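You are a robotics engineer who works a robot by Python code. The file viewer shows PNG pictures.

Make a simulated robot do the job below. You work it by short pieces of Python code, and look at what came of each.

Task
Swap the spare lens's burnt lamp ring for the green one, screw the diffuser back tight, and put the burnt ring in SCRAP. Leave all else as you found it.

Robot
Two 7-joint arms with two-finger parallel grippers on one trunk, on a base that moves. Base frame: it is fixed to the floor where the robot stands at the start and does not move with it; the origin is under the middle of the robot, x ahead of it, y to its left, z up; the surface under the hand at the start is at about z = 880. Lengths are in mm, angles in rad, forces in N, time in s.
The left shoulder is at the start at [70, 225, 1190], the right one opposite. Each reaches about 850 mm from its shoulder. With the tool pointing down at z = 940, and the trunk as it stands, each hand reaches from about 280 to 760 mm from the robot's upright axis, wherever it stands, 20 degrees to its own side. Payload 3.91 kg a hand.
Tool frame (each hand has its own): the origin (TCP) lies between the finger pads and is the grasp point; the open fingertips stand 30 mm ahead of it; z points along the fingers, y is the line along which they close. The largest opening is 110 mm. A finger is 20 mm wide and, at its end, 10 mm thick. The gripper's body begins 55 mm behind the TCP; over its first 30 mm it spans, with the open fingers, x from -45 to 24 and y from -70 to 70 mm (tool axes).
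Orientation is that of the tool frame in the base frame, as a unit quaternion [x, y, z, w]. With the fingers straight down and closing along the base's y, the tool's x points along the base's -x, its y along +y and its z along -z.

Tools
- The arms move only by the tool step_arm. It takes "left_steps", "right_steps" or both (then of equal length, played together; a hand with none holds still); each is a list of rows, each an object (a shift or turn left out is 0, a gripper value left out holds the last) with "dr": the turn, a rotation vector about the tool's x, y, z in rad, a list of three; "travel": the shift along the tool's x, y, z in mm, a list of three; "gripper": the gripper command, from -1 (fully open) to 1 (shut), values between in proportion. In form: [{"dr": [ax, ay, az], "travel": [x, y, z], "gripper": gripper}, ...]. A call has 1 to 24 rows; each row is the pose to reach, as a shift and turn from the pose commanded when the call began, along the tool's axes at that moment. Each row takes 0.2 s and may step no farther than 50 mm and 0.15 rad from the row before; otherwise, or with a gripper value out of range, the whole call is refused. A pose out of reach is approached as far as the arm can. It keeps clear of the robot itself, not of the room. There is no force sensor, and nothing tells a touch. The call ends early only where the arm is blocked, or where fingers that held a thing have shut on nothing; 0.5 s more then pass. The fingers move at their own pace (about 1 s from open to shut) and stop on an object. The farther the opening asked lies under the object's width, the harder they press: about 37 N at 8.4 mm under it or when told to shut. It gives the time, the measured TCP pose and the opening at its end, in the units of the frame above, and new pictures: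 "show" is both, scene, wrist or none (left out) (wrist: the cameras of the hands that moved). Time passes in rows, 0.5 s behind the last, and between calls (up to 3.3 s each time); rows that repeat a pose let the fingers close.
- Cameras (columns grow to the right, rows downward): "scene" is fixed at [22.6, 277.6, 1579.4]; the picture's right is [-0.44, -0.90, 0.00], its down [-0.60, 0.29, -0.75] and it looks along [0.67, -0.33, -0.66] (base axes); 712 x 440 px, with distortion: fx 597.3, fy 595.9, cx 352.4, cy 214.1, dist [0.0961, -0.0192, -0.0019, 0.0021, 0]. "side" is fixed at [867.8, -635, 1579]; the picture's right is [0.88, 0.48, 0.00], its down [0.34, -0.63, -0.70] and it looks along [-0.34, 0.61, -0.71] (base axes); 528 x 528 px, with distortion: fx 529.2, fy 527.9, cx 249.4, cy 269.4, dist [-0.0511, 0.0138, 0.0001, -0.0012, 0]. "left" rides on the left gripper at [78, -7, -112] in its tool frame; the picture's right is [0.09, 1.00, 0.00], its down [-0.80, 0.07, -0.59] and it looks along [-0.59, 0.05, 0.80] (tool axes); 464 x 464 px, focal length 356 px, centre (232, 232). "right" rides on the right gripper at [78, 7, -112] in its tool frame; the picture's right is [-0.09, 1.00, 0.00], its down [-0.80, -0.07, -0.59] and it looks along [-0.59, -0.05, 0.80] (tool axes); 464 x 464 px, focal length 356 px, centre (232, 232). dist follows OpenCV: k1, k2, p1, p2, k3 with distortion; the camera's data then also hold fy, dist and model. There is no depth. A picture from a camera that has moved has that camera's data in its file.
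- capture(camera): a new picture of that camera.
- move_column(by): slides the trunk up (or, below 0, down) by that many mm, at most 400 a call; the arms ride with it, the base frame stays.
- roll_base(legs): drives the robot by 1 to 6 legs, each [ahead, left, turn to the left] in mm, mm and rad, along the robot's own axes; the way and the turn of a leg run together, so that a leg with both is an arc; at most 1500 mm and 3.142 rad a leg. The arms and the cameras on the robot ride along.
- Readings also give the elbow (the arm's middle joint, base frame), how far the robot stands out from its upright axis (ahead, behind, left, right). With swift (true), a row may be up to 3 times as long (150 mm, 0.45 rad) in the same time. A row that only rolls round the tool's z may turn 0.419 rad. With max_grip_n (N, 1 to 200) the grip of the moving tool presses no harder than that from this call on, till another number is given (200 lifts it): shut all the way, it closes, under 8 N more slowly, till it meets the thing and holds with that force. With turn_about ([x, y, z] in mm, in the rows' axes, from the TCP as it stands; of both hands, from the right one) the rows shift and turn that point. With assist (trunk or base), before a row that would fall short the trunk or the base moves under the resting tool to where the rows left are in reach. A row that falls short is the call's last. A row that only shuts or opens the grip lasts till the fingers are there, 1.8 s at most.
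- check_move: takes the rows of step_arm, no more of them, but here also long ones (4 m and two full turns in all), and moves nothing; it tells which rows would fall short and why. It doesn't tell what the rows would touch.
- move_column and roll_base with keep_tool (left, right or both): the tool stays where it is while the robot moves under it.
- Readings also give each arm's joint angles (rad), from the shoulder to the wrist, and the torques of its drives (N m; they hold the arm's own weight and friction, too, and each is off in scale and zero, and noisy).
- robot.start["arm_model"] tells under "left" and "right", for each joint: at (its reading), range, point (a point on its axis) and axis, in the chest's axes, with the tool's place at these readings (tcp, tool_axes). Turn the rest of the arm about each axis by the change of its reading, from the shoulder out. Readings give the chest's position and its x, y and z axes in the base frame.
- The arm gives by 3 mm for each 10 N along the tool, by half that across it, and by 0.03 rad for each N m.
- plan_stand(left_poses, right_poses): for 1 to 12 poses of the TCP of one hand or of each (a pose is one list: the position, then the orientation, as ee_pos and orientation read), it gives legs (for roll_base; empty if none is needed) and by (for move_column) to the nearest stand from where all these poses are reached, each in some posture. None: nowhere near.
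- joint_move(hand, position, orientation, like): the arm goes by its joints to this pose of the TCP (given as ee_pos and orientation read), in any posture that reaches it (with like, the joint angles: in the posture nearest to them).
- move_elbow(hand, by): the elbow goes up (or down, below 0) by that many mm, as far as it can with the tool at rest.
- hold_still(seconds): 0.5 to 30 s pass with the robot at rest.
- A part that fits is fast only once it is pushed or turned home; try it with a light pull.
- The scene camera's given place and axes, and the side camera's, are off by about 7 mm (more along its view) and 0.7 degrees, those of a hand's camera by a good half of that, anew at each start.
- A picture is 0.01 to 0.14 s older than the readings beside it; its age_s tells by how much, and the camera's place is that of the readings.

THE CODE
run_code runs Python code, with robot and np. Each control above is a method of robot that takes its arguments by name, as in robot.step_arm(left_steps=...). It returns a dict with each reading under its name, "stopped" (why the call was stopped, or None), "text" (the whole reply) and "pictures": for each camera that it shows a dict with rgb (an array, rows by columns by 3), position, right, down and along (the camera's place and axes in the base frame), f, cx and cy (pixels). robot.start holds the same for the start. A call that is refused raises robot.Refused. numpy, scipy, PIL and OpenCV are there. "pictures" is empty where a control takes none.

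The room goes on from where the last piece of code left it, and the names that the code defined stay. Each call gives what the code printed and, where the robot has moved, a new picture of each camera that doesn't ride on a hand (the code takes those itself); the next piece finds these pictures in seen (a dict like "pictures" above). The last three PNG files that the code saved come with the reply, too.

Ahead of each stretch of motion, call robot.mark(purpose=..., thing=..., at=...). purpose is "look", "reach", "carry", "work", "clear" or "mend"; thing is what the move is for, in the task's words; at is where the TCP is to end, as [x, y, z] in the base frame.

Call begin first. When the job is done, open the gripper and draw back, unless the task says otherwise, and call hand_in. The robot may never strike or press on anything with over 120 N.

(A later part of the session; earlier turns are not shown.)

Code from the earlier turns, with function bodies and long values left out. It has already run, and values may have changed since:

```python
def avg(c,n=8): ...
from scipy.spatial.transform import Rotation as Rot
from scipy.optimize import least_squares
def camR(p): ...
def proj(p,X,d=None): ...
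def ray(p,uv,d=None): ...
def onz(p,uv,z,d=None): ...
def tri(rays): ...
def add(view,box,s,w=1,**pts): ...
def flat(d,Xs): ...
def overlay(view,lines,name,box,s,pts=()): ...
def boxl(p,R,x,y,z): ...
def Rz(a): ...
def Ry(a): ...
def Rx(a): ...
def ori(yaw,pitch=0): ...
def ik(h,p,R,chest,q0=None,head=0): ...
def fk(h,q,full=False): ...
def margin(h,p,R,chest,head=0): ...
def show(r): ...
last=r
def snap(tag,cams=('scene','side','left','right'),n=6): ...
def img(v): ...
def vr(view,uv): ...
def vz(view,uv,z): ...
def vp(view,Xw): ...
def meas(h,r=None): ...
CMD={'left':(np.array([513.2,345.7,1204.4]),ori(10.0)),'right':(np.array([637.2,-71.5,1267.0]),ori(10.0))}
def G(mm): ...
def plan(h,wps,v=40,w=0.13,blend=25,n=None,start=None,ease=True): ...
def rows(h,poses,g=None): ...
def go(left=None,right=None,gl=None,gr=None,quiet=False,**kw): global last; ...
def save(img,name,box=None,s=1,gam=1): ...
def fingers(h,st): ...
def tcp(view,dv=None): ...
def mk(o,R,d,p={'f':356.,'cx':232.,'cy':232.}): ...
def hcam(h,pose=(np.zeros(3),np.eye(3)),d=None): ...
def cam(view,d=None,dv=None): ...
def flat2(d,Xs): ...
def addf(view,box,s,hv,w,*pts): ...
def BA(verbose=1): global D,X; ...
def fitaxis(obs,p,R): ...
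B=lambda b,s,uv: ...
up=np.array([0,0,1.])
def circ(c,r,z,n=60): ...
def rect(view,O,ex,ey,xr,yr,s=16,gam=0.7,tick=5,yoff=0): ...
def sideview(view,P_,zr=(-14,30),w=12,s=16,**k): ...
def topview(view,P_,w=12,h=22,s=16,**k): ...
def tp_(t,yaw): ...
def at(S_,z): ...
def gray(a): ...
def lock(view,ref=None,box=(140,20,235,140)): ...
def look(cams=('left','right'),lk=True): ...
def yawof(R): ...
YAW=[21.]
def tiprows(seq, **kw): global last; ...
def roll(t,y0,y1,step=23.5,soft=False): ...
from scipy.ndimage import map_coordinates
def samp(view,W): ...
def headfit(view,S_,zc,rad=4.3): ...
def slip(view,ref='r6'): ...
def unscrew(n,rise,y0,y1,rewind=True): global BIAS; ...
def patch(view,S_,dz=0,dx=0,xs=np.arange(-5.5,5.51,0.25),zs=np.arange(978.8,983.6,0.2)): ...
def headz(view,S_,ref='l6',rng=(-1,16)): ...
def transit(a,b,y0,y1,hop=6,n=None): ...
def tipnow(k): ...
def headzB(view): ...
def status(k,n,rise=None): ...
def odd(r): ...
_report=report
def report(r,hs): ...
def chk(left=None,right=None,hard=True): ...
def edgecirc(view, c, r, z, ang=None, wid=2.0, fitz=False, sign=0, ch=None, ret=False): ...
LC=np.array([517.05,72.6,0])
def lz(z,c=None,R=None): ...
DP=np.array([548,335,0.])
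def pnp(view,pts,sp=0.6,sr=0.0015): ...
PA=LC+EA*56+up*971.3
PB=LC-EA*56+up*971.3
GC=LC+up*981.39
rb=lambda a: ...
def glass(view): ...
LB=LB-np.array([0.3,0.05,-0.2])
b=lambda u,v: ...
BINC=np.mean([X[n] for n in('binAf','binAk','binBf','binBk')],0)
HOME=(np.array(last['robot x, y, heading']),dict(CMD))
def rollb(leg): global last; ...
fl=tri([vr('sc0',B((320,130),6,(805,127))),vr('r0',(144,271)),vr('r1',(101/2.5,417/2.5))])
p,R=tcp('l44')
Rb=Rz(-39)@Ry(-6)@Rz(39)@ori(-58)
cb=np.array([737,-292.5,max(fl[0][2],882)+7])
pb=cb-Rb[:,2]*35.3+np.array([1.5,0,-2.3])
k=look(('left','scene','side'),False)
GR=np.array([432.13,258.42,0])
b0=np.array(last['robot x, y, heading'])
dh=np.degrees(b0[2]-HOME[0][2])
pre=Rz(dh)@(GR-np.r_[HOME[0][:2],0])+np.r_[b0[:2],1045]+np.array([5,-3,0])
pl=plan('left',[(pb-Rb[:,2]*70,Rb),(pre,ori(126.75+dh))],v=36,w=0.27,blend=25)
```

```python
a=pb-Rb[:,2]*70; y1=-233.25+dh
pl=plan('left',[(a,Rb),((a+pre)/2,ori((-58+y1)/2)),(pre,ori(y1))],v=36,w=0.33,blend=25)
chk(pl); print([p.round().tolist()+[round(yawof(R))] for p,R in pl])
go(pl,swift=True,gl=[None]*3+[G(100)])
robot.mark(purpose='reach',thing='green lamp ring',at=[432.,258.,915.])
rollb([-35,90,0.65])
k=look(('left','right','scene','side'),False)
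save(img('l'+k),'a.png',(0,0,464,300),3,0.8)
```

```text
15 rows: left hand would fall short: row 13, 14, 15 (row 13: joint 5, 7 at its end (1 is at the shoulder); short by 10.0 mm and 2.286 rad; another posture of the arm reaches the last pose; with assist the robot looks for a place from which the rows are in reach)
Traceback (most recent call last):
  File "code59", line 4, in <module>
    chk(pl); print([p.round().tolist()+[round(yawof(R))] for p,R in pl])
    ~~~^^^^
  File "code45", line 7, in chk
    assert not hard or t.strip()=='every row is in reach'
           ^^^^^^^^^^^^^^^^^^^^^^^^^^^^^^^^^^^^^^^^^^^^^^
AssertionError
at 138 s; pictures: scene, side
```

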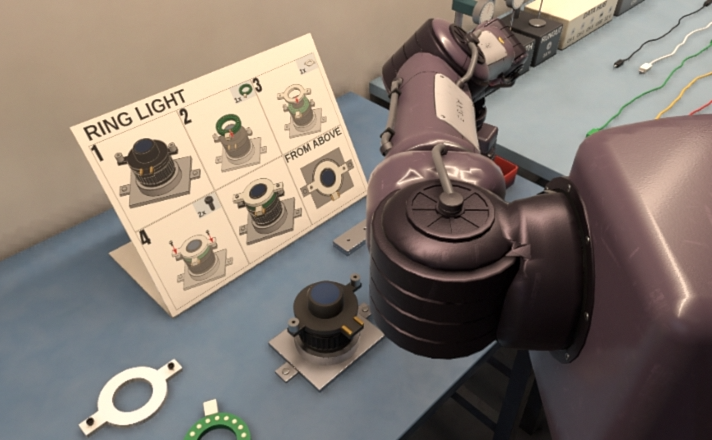

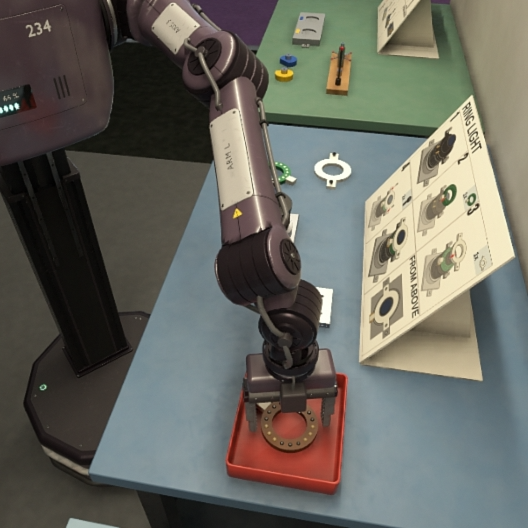

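```python
def rows(h,poses,g=None):
    p0,R0=CMD[h]; out=[]; prev=np.zeros(3)
    for i,(p,R) in enumerate(poses):
        v=Rot.from_matrix(R0.T@R).as_rotvec(); n=np.linalg.norm(v)
        if n>1e-6:
            v2=v*(1-2*np.pi/n)
            if np.linalg.norm(v2-prev)<np.linalg.norm(v-prev): v=v2
        prev=v
        d={'travel':[float(x) for x in R0.T@(p-p0)],'dr':[float(x) for x in v]}
        gi=g[i] if isinstance(g,list) else g
        if gi is not None: d['gripper']=gi
        out.append(d)
    return out
chk(pl); print([p.round().tolist()+[round(yawof(R))] for p,R in pl])
go(pl,swift=True,gl=[None]*3+[G(100)])
robot.mark(purpose='reach',thing='green lamp ring',at=[432.,258.,915.])
rollb([-35,90,0.65])
k=look(('left','right','scene','side'),False)
save(img('l'+k),'a.png',(0,0,464,300),3,0.8)
```

```text
15 rows: every row is in reach
[[734.0, -289.0, 939.0, -58], [732.0, -287.0, 973.0, -58], [723.0, -280.0, 996.0, -65], [706.0, -265.0, 1001.0, -82], [689.0, -249.0, 1005.0, -100], [672.0, -234.0, 1009.0, -118], [654.0, -218.0, 1014.0, -136], [637.0, -203.0, 1018.0, -154], [620.0, -187.0, 1022.0, -172], [602.0, -172.0, 1026.0, 170], [585.0, -156.0, 1030.0, 152], [567.0, -141.0, 1035.0, 134], [550.0, -125.0, 1039.0, 116], [533.0, -109.0, 1043.0, 98], [524.0, -102.0, 1045.0, 90]]
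t 141.6 stopped None chest [93.8, -77.5, 1280.5]
  left [ 521.1  -99.9 1046.8] err [-2.74  1.82  1.8 ] deg [0.08 0.4  0.01] open 100.3 
    q [2.229, 0.731, -2.218, 2.176, -1.157, 0.295, -1.328] tau [13.59, -1.89, 7.09, -1.33, -0.13, -0.08, 0.0]
[73.   15.6   0.17]
t 143.9 stopped None chest [74.2, 16.8, 1280.8]
  left [ 429.2  253.3 1047.4] err [-10.12  -0.11   2.4 ] deg [-0.05  0.15  0.23] open 100.3 
    q [2.229, 0.733, -2.217, 2.178, -1.157, 0.293, -1.325] tau [13.07, -2.26, 7.03, -1.43, -0.17, 0.0, 0.02]
  right [ 553.6 -185.3 1194.1] err [-7.67  2.45 -0.8 ] deg [-0.41 -0.04  0.29] open 28.9 
    q [2.724, 0.749, -2.501, 1.913, -1.335, 0.698, -2.716] tau [10.66, -5.77, 7.32, -3.86, -0.1, 0.14, -0.01]
[]
view 46
at 144 s; pictures: scene, side, a.png
```

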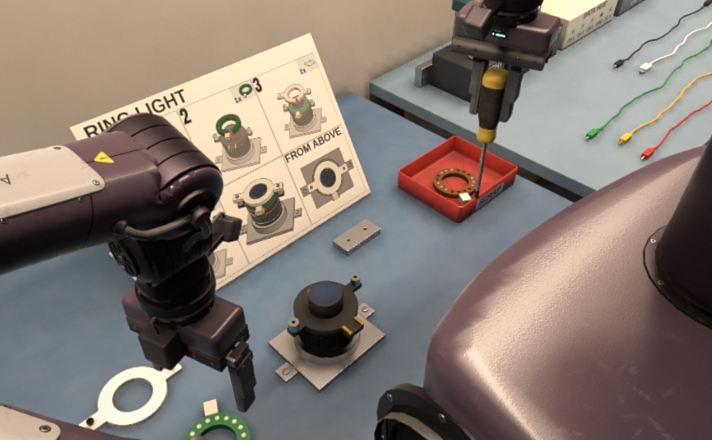

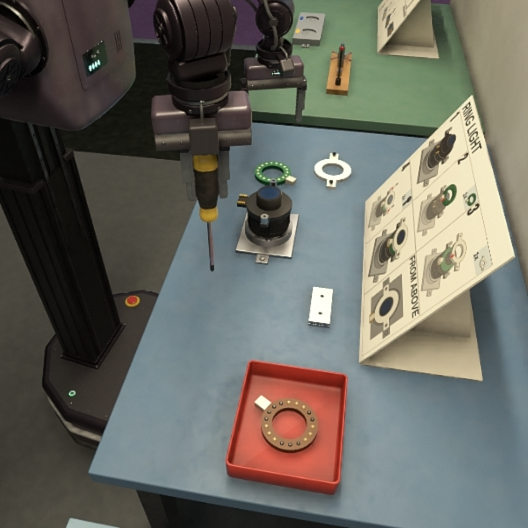

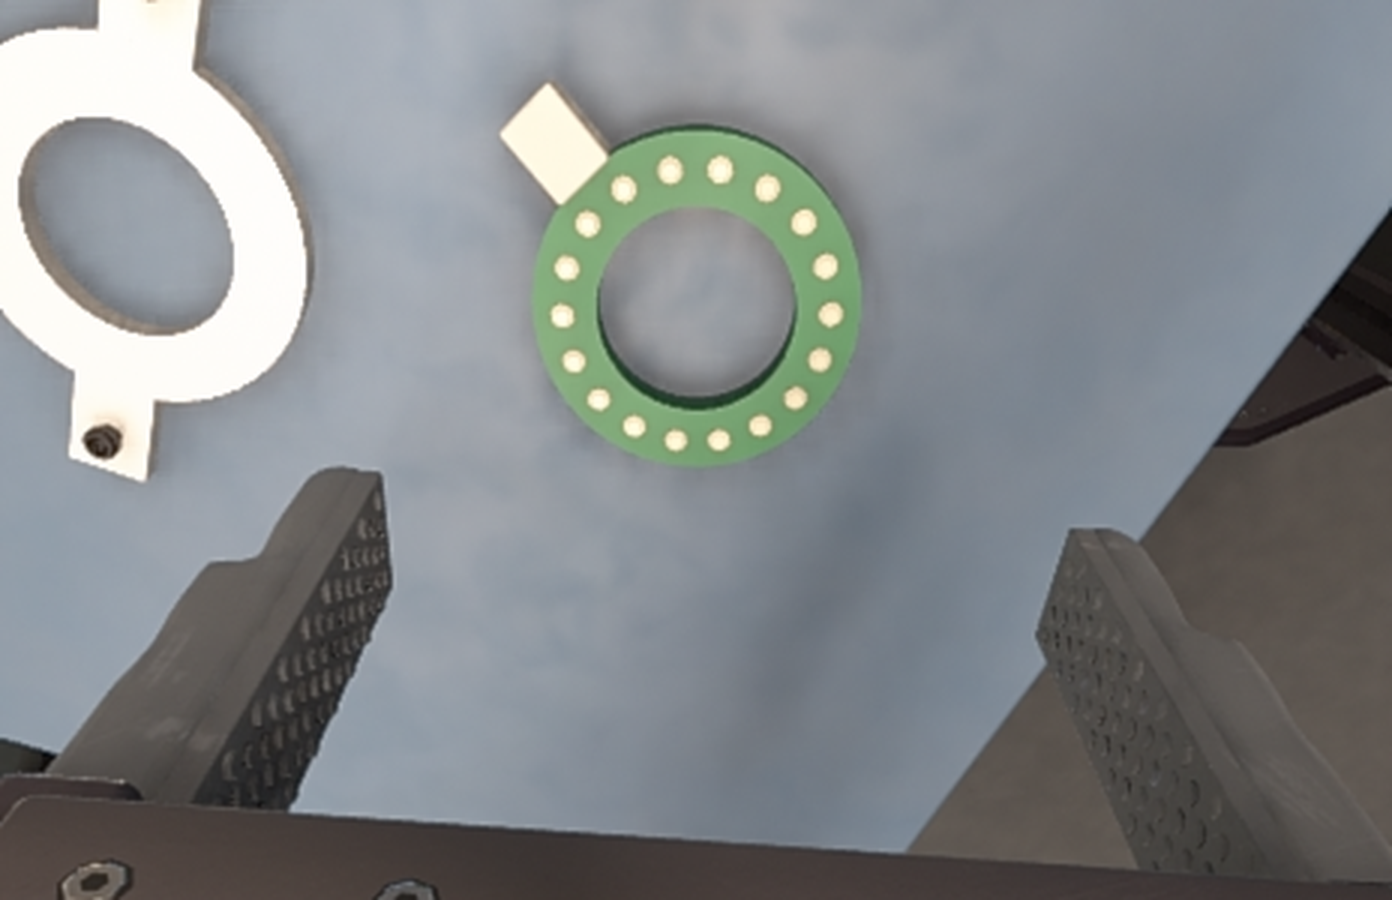

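```python
p,R=tcp('l46'); CMD['left']=(p+LB,CMD['left'][1]); pr_,Rr=tcp('r46'); CMD['right']=(pr_+np.array([2,1.5,-0.6]),ori(YAW[0])); print(YAW,yawof(Rr)%360,yawof(R),yawof(CMD['left'][1]))
from scipy import ndimage as ndi
def leds(view,c,z,a0):
    im=img(view); m=im[...,0]/(im[...,1]+1); out=[]
    for i in range(18):
        a=np.radians(a0+10+20*i); w=np.array([c[0]+33.5*np.cos(a),c[1]+33.5*np.sin(a),z])
        for it in range(3):
            g=np.mgrid[-4:4.01:0.2,-4:4.01:0.2].reshape(2,-1).T; g=g[np.linalg.norm(g,axis=1)<4]; W=w+np.c_[g,np.zeros(len(g))]; uv=vp(view,W)-0.5
            v=map_coordinates(im[...,0],[uv[:,1],uv[:,0]],order=1); s=v>(np.percentile(v,10)+np.percentile(v,90))/2; w=W[s].mean(0)
        out.append(w)
    return np.array(out)
def ringpose(view,c,z,a0,use=range(18)):
    W=leds(view,c,z,a0); uv=vp(view,W); use=list(use)
    def mod(x): a=np.radians(x[3]+10+20*np.arange(18)); return np.c_[x[0]+33.5*np.cos(a),x[1]+33.5*np.sin(a),np.full(18,x[2])]
    s=least_squares(lambda x:(vp(view,mod(x))-uv)[use].ravel(),[c[0],c[1],z,a0],loss='cauchy',f_scale=0.3); return s.x,W.mean(0),np.median(np.abs(s.fun))
x,c,e=ringpose('l46',GR,889.5,-8.2); print(x,c,e)
yg=x[3]-225.05-(yawof(R)-yawof(CMD['left'][1])); RG=ori(yg); print(yg)
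pl=plan('left',[lz(960,c,RG),lz(924,c,RG)],v=36,blend=20)+[lz(913.9,c,RG)]
chk(pl); go(pl,gl=G(96))
k=look(('left',),False); x,c2,e=ringpose('l'+k,c,889.5,-8.2); p,R=tcp('l'+k); print(x,c2,e,R.T@(x[:3]-p),(x[3]-yawof(R))%360)
save(img('l'+k),'a.png',(80,30,440,280),3.2,0.8)
```

```text
[np.float64(304.42704220486917)] 304.7230454627802 126.45374655027874 126.17704220486914
[431.58 258.55 888.81  -8.17] [431.71 258.39 889.5 ] 0.023126918759786008
-233.49451365624083
6 rows: every row is in reach
t 146.2 stopped None chest [73.6, 17.9, 1279.7]
  left [431.8 259.5 912.9] err [-1.81 -1.04  1.2 ] deg [-0.2   0.1   0.42] open 96.3 
    q [1.778, 0.728, -2.187, 2.014, -1.068, -0.056, -1.443] tau [14.19, -1.41, 7.33, 0.96, -0.14, 0.03, -0.07]
view 47
[430.98 258.42 888.81  -8.17] [431.27 258.14 889.5 ] 0.07155654513857712 [-0.37  1.2  24.75] 224.8745199745676
at 146 s; pictures: scene, side, a.png
```

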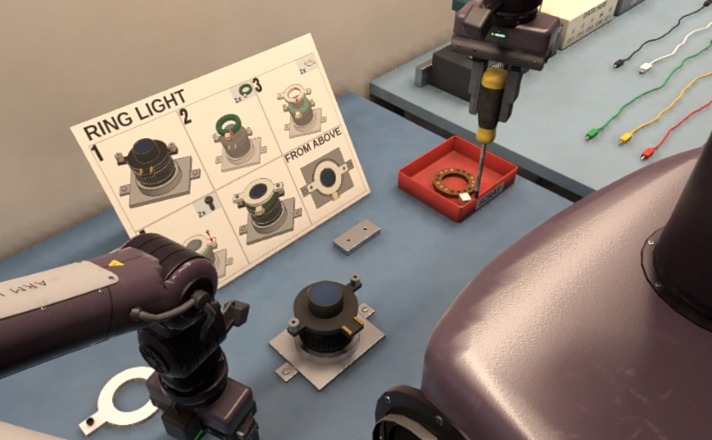

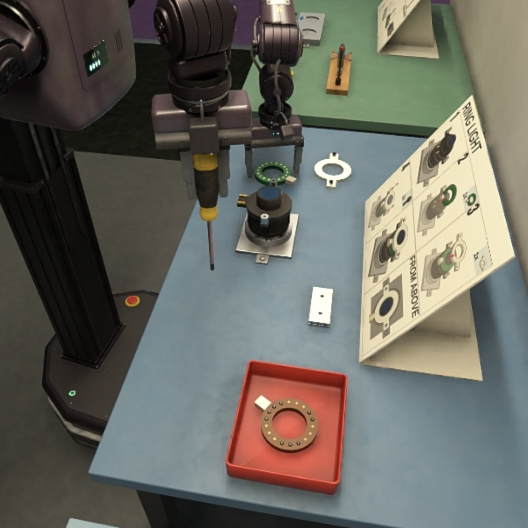

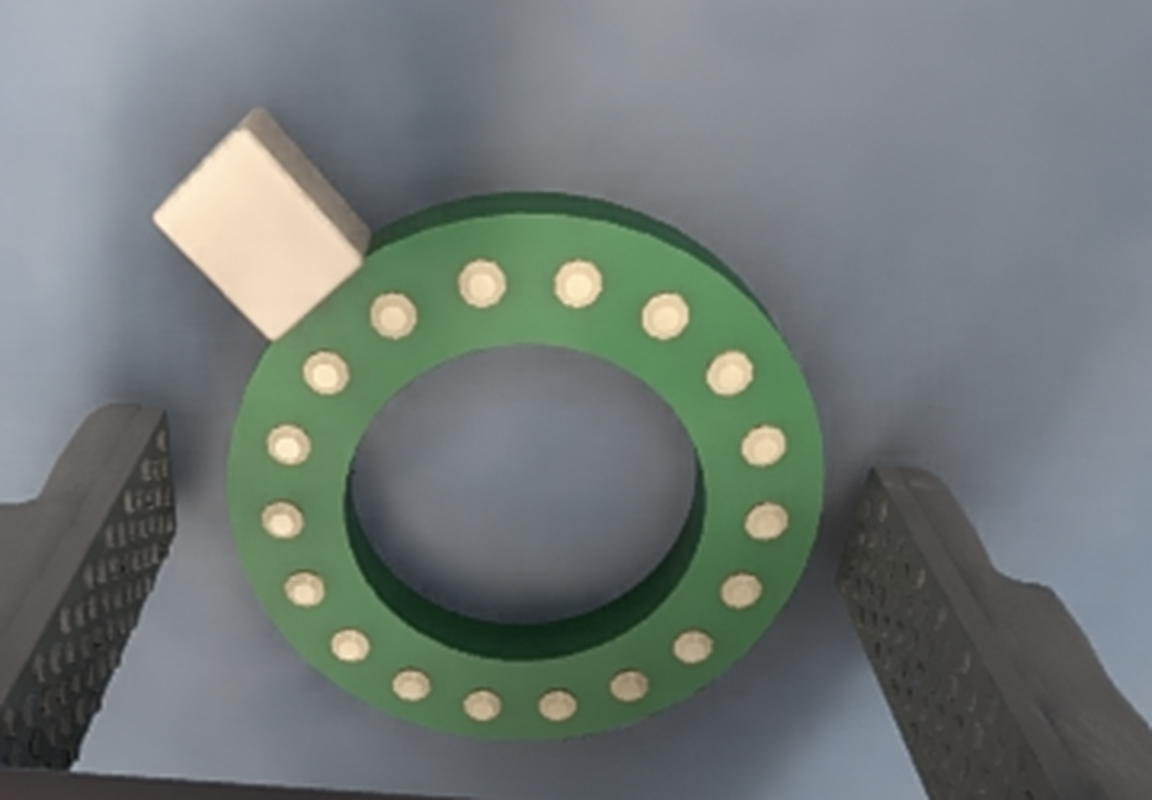

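```python
go([CMD['left']],gl=1)
assert 76<last['left_opening']<82
robot.mark(purpose='carry',thing='green lamp ring',at=[517.,72.6,993.])
RD=ori(-26.7)
pl=plan('left',[lz(950,c,RG),lz(1025,c*0.75+LC*0.25,ori(-150)),lz(1042,None,ori(-30)),lz(1023)],v=30,w=0.3,blend=16)
chk(pl); print([p.round().tolist()+[round(yawof(R))] for p,R in pl])
go(pl,swift=True)
k=look(('left','scene','side'),False)
save(img('l'+k),'a.png',(100,15,380,275),5,0.7)
```

```text
t 148.3 stopped None chest [73.5, 17.9, 1279.7]
  left [431.4 259.  913.7] err [-2.21 -1.54  2.  ] deg [-0.26  0.26  0.42] open 78.3 
    q [1.777, 0.724, -2.185, 2.012, -1.072, -0.052, -1.442] tau [13.63, -0.98, 6.68, 0.96, -0.05, 0.2, -0.11]
15 rows: every row is in reach
[[434.0, 261.0, 926.0, 127], [435.0, 258.0, 952.0, 131], [439.0, 249.0, 967.0, 148], [443.0, 239.0, 982.0, 165], [448.0, 230.0, 997.0, -179], [452.0, 221.0, 1012.0, -162], [458.0, 208.0, 1023.0, -145], [467.0, 189.0, 1026.0, -128], [476.0, 169.0, 1028.0, -111], [484.0, 150.0, 1031.0, -95], [493.0, 130.0, 1033.0, -78], [502.0, 111.0, 1035.0, -61], [511.0, 91.0, 1038.0, -44], [518.0, 76.0, 1034.0, -30], [519.0, 75.0, 1021.0, -27]]
t 151.8 stopped None chest [75.0, 16.0, 1279.3]
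  left [ 518.2   74.2 1021.6] err [-0.75 -0.55  0.8 ] deg [-0.09  0.14 -0.01] open 78.3 
    q [1.911, 0.12, -1.951, 1.627, -1.215, 0.318, 2.433] tau [16.87, 1.13, 7.82, -2.3, -0.18, 0.01, 0.02]
view 48
at 152 s; pictures: scene, side, a.png
```

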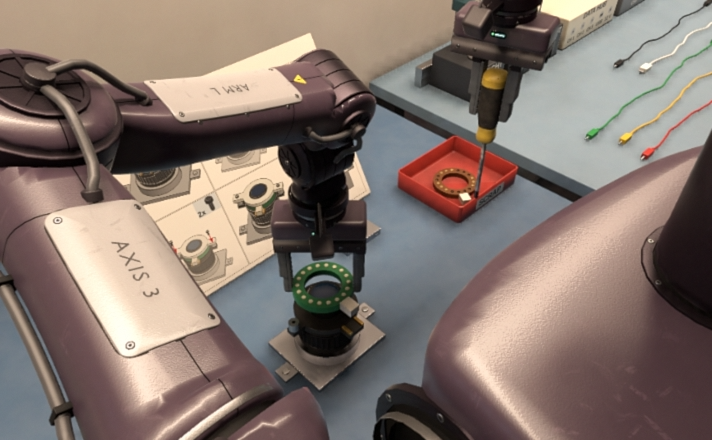

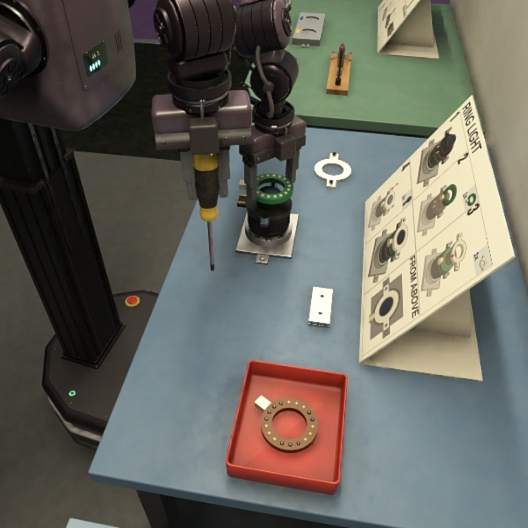

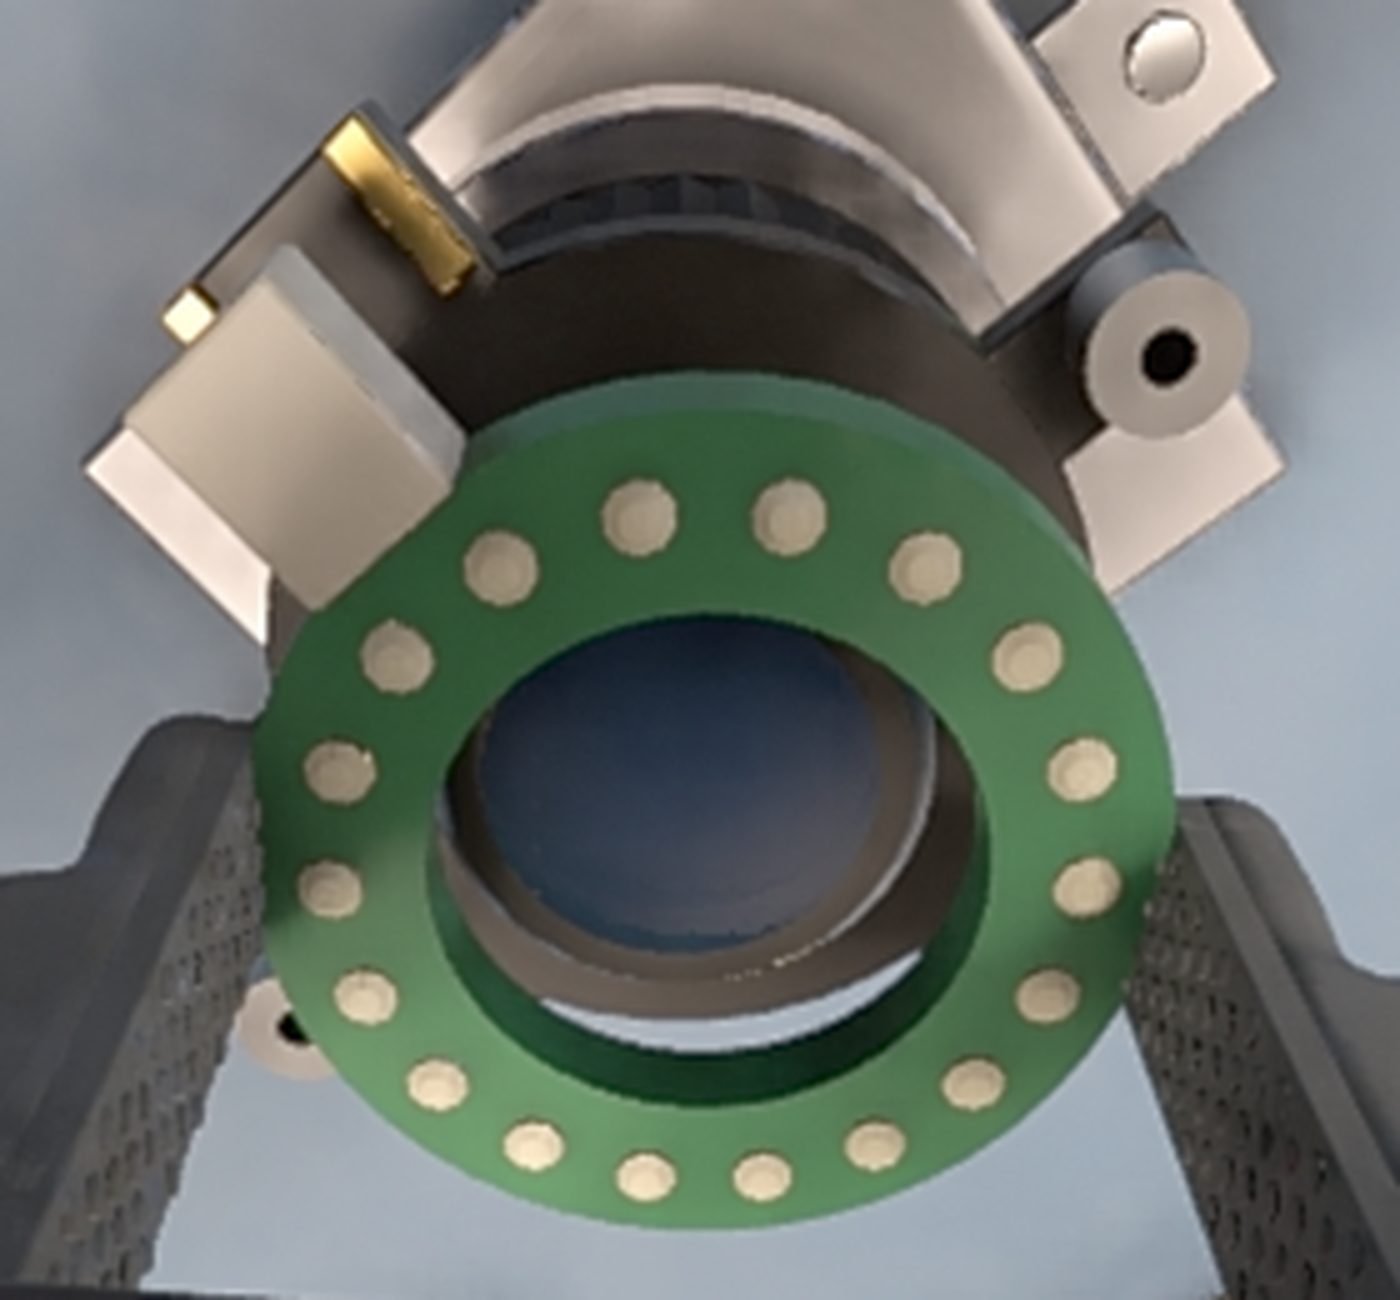

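```python
b=lambda u,v:B((110,10),5,(u,v))
Y={n:vz('l37',b(*u),X[n][2]) for n,u in dict(pBf=(51,497),pAk=(1245,504),fAk=(1239,119),bA=(1127,97),fBf=(172,793)).items()}
Y['PA']=vz('l37',b(1135.5,394),971.3); Y['PB']=vz('l37',b(268.5,1052),971.3); Y['GC']=edgecirc('l37',LC,19,981.39,wid=2.5,sign=1,ch=rb)[0]; print(Y['PA']-PA,Y['PB']-PB,Y['GC']-GC)
b=lambda u,v:B((100,15),5,(u,v))
g=edgecirc('l48',LC,19,981.39,ang=np.arange(-135,85,4),wid=2.5,sign=1,ch=rb); print(g)
pnp('l48',[(Y['PA'],b(1169,356)),(Y['PB'],b(297,1027)),(Y['GC'],vp('l48',g[0])),(Y['pBf'],b(82,467)),(Y['pAk'],b(1288,466)),(Y['fAk'],b(1280,77)),(Y['bA'],b(1165,55))])
p,R=tcp('l48'); x,c2,e=ringpose('l48',p,p[2]-24.7,198.3); print(x,c2,e,R.T@(x[:3]-p),R[:,2]*100,CMD['left'][0]-p)
print('inner',edgecirc('l48',x,25,x[2]-0.4,ang=np.arange(0,360,4),wid=1.2,sign=1))
```

```text
[-0.51 -0.15  0.  ] [-0.55  0.36  0.  ] [ 0.19 -0.09  0.  ]
(array([515.82,  71.74, 981.39]), np.float64(18.89), 0.06, 55)
l48 tcp [ 519.44   74.14 1022.66] yaw -26.61 rms px 0.13 [1.05 0.91 0.66]
[519.93  74.16 997.93 198.49] [519.95  74.14 997.96] 0.1460075272718626 [-0.44  0.26 24.72] [  -0.1    -0.08 -100.  ] [-0.49  0.61 -1.86]
inner (array([519.55,  74.22, 997.53]), np.float64(24.9), 0.05, 90)
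at 152 s; pictures: none, as the robot has not moved
```

```python
LB=LB+np.array([-2.5,-1.65,0.3])
go([lz(1020),lz(1017),lz(1013),lz(1008),lz(1002)])
k=look(('left',),False)
save(np.vstack([save(img('l'+v),None,(80,30,440,280),3.2,0.7) for v in('42',k)]),'a.png')
```

```text
t 153.2 stopped None chest [75.0, 15.6, 1279.3]
  left [ 514.6   71.9 1001.7] err [-1.85 -1.2   1.6 ] deg [ 0.05  0.22 -0.01] open 78.3 
    q [1.871, 0.11, -1.969, 1.623, -1.194, 0.276, 2.44] tau [16.98, 1.68, 8.18, -1.45, -0.05, 0.1, -0.02]
view 49
at 153 s; pictures: scene, side, a.png
```

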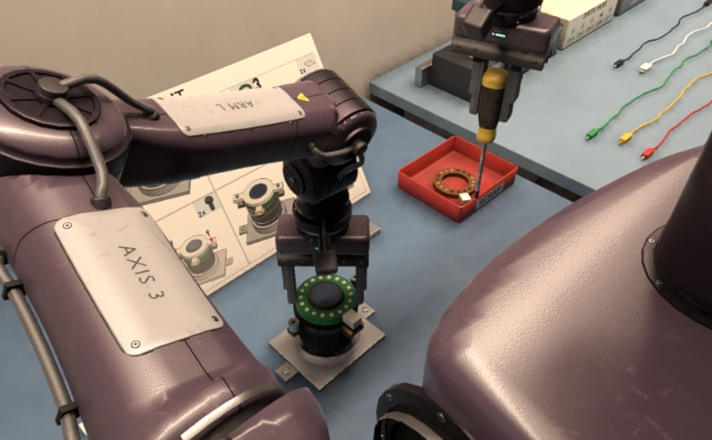

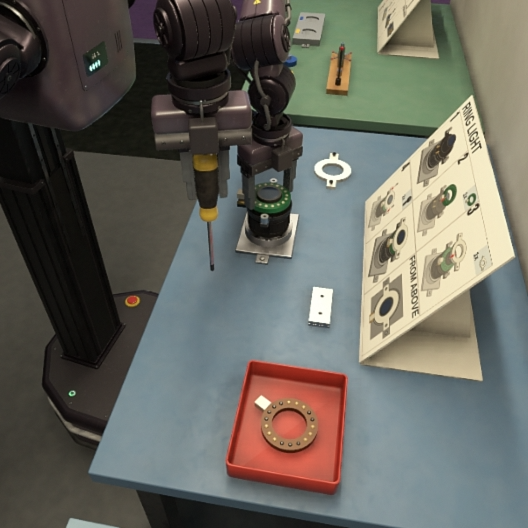

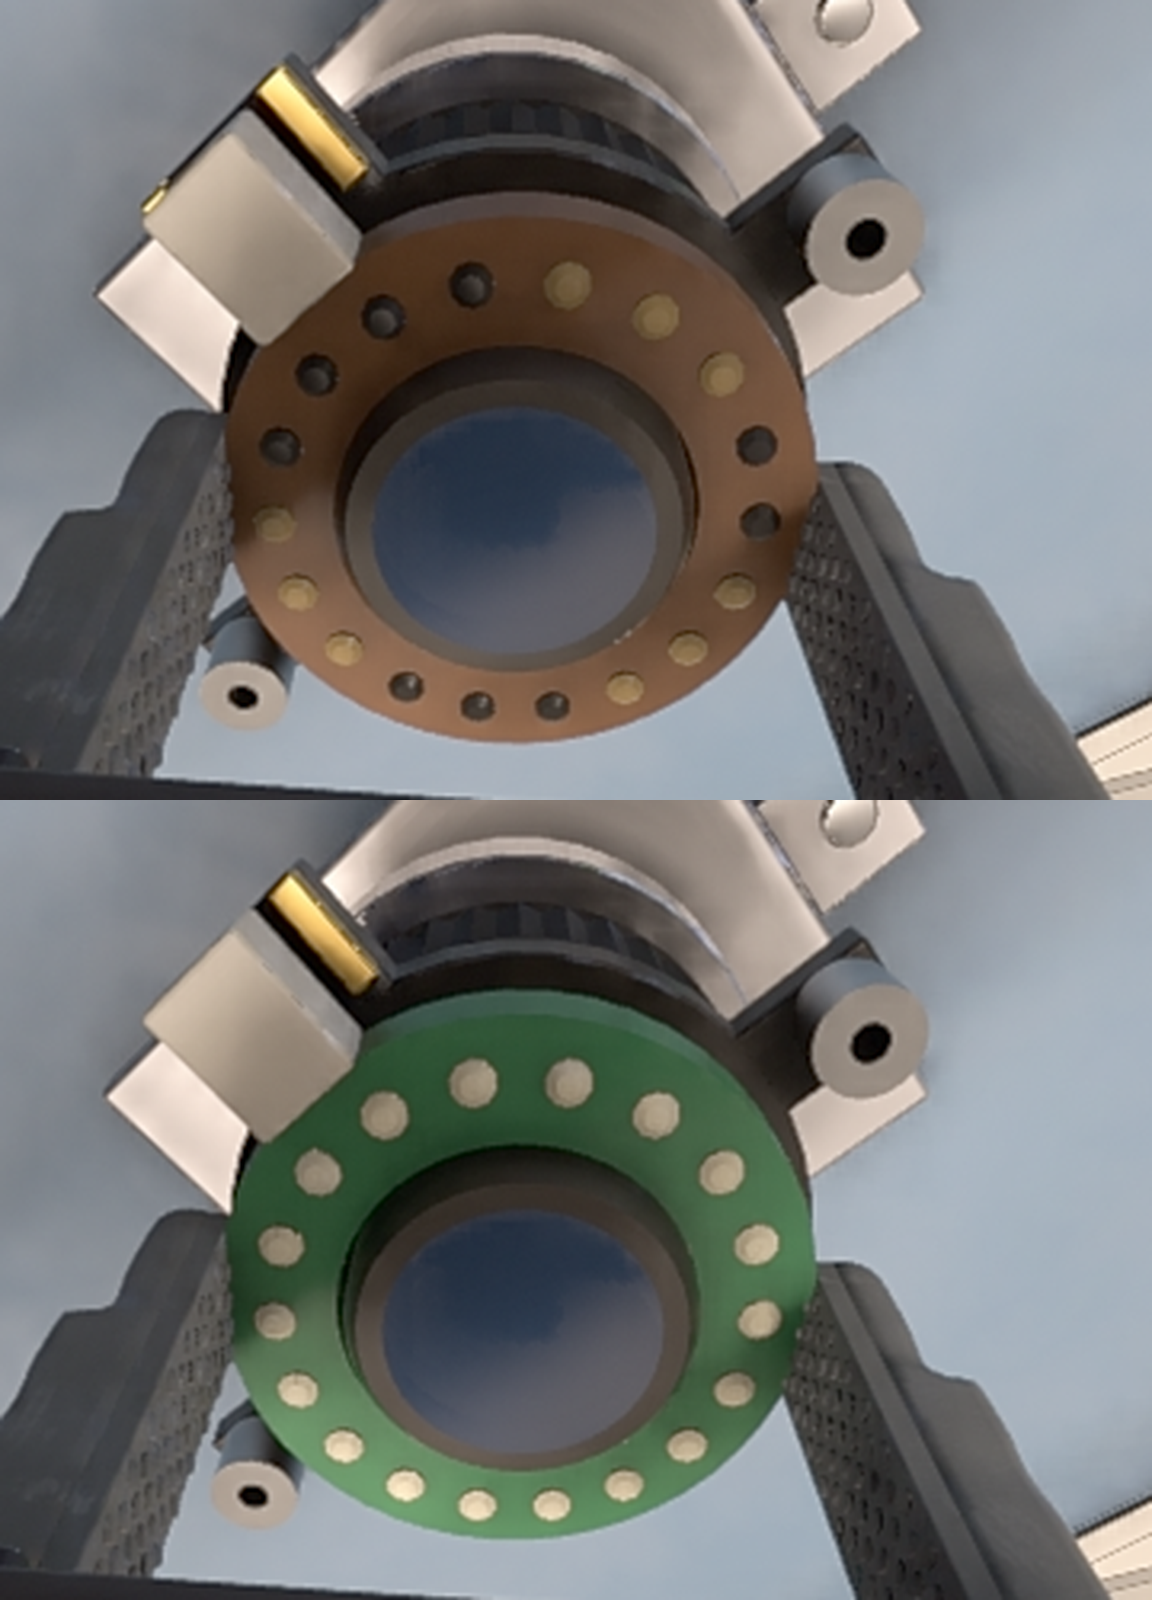

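```python
b=lambda u,v:B((80,30),3.2,(u,v-800))
def gl_(v): return (Y['GC'],glass(v)[1])
pnp('l49',[(Y['PA'],b(871,1043)),(Y['PB'],b(253,1496)),gl_('l49'),(Y['pBf'],b(103,1095)),(Y['pAk'],b(929,1096)),(Y['fAk'],b(927,833))])
p,R=tcp('l49'); x,c2,e=ringpose('l49',p,p[2]-24.7,198.3); ci=edgecirc('l49',x,25,x[2]-0.4,wid=1.2,sign=1,ch=lambda a:(a[...,1]-a[...,0]).astype(np.float32),ang=np.arange(50,260,4)); print(x,ci)
cor=np.array([517.1,72.55])-(x[:2]+[-0.3,0.05]); dy=198.5-x[3]; print(cor,dy); assert np.linalg.norm(cor)<2 and abs(dy)<1.5
LB[:2]+=cor; RD=Rz(dy)@RD
robot.mark(purpose='work',thing='green lamp ring',at=[517.,72.6,993.])
go([lz(1000.5),lz(998),lz(995),lz(992.5),lz(990.5),lz(989)])
k=look(('left','scene','side'),False)
save(np.vstack([save(img('l'+v),None,(80,30,440,280),3.2,0.7) for v in('41',k)]),'a.png')
```

```text
l49 tcp [ 516.13   72.04 1001.62] yaw -26.64 rms px 0.17 [1.26 0.3  0.11]
[516.51  72.16 977.05 198.43] (array([516.43,  72.22, 976.65]), np.float64(25.04), 0.05, 53)
[0.89 0.34] 0.06629184386619613
t 154.7 stopped None chest [72.4, 16.1, 1279.8]
  left [518.1  73.3 993.7] err [ 0.76 -0.14  6.6 ] deg [ 0.31 -0.19  0.4 ] open 78.4 
    q [1.852, 0.101, -1.977, 1.607, -1.187, 0.257, 2.442] tau [13.88, -0.08, 6.3, -1.56, 0.63, -0.09, 0.04]
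view 50
at 155 s; pictures: scene, side, a.png
```

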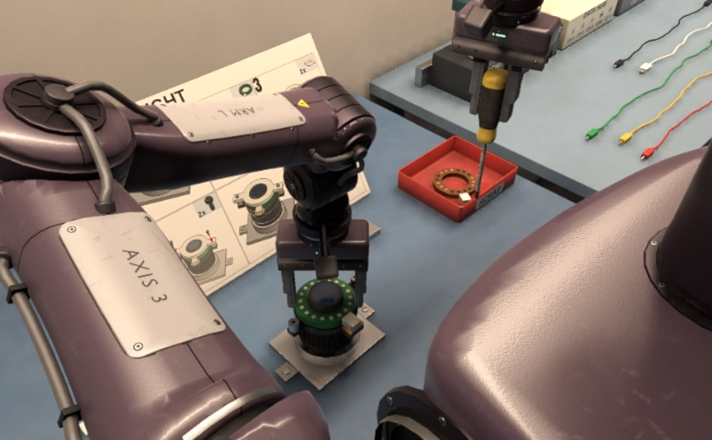

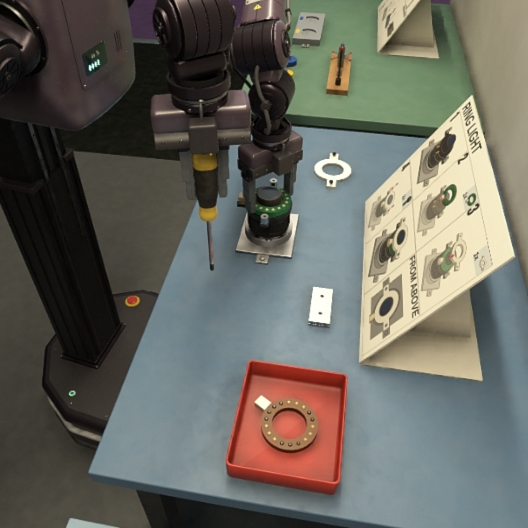

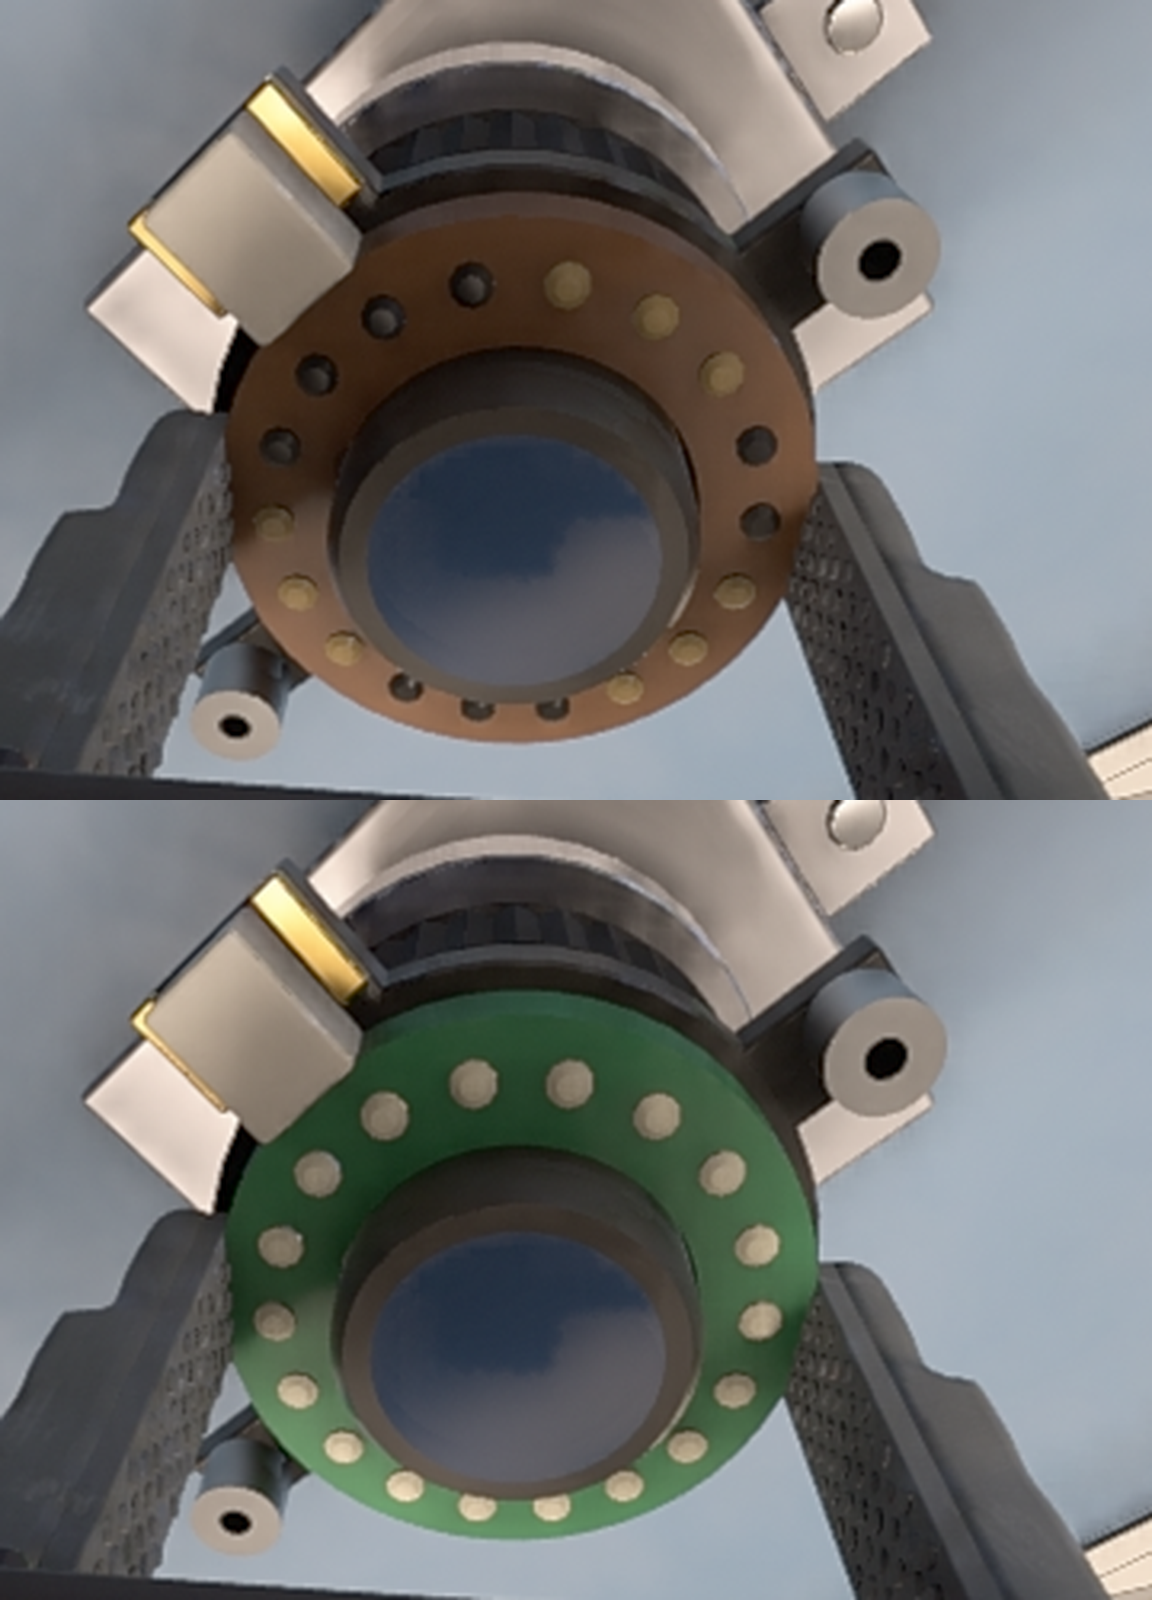

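```python
def seat(v,green):
    g=edgecirc(v,LC,19,981.39,wid=2.5,sign=1,ch=rb); o=edgecirc(v,LC,41,968,ang=np.arange(-85,40,3),wid=1.5)
    print(v,'glass',g[0][:2],g[1],'ring-glass',(o[0]-g[0])[:2],o[1],'far edge',round((o[0]-g[0])@Rz(-26.6)[:,0]+o[1],2))
for v in('l38','l39','l41','l42','l49','l50'): seat(v,0)
go([lz(992.5),lz(995.3)])
k=look(('left',),False); seat('l'+k,1)
```

```text
l38 glass [516.37  72.08] 18.95 ring-glass [-0.52  0.17] 41.04 far edge 40.5
l39 glass [517.28  72.54] 19.06 ring-glass [-0.37  0.13] 41.09 far edge 40.7
l41 glass [516.5   71.34] 18.94 ring-glass [0.04 0.47] 41.17 far edge 40.99
l42 glass [517.08  72.41] 18.95 ring-glass [1.55 0.52] 40.04 far edge 41.19
l49 glass [517.26  72.55] 18.99 ring-glass [-0.67 -0.26] 40.82 far edge 40.34
l50 glass [517.61  72.58] 19.01 ring-glass [-0.06  0.13] 41.35 far edge 41.24
t 155.5 stopped None chest [74.9, 16.0, 1280.5]
  left [516.9  71.9 994.4] err [-0.44 -1.54  1.  ] deg [0.19 0.31 0.4 ] open 78.2 
    q [1.852, 0.105, -1.974, 1.607, -1.192, 0.267, 2.438] tau [18.13, 1.53, 8.96, -1.81, 0.31, -0.28, 0.02]
view 51
l51 glass [516.71  72.58] 18.94 ring-glass [ 0.21 -0.31] 41.46 far edge 41.79
at 155 s; pictures: scene, side
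```

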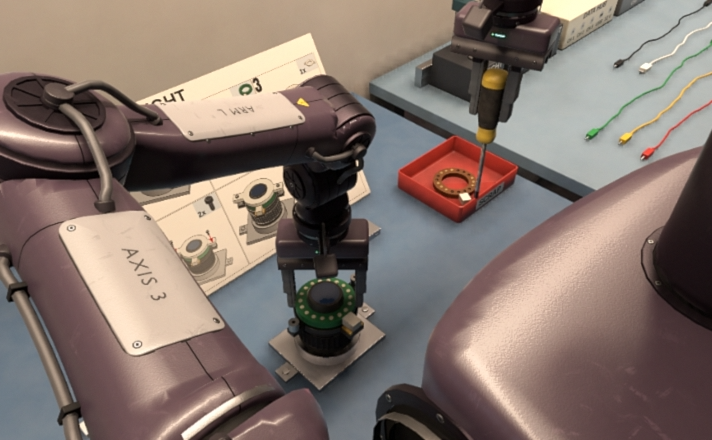

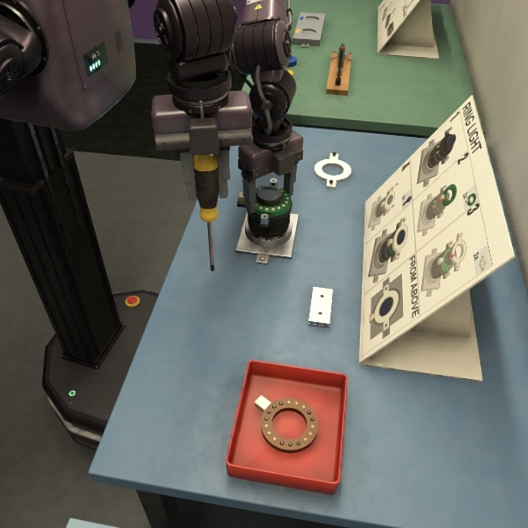

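```python
go([lz(992),lz(988),lz(985.5)])
go([lz(989),lz(992.3),lz(992.3)],gl=[None,None,G(98)])
k=look(('left',),False); seat('l'+k,1); k52=k
robot.mark(purpose='reach',thing='diffuser',at=[548.,335.,911.5])
RD=ori(-26.55)
pl=plan('left',[lz(1035),lz(1030,np.array([532,200])),lz(975,DP),lz(935,DP)],v=36,blend=28)
chk(pl); go(pl)
k=look(('left','scene','side'),False)
save(np.vstack([save(img('l'+v),None,(80,30,440,280),3.2,0.7) for v in(k52,k)]),'a.png')
```

```text
t 156.3 stopped None chest [72.0, 16.6, 1280.6]
  left [517.8  71.5 992.4] err [ 0.46 -1.94  8.8 ] deg [ 0.28 -0.3   0.28] open 78.7 
    q [1.847, 0.101, -1.976, 1.6, -1.189, 0.257, 2.435] tau [10.35, 0.35, 4.35, -1.34, 1.14, -0.32, -0.04]
t 158.1 stopped None chest [74.1, 15.5, 1280.0]
  left [516.5  73.4 993.2] err [-0.84 -0.04  2.8 ] deg [-0.31  0.19  0.17] open 98.2 
    q [1.847, 0.115, -1.97, 1.613, -1.189, 0.258, 2.433] tau [17.27, 1.69, 7.91, -1.2, -0.14, 0.02, -0.07]
view 52
l52 glass [516.24  71.61] 19.01 ring-glass [ 0.15 -0.16] 41.11 far edge 41.32
11 rows: every row is in reach
t 161.4 stopped None chest [75.0, 17.6, 1280.2]
  left [547.3 336.2 935.2] err [-0.99  0.36  2.1 ] deg [-0.31  0.19  0.09] open 98.2 
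    q [1.805, 0.648, -2.199, 1.546, -1.086, 0.199, 1.829] tau [18.27, -1.49, 7.72, -0.81, -0.21, -0.09, 0.03]
view 53
at 161 s; pictures: scene, side, a.png
```

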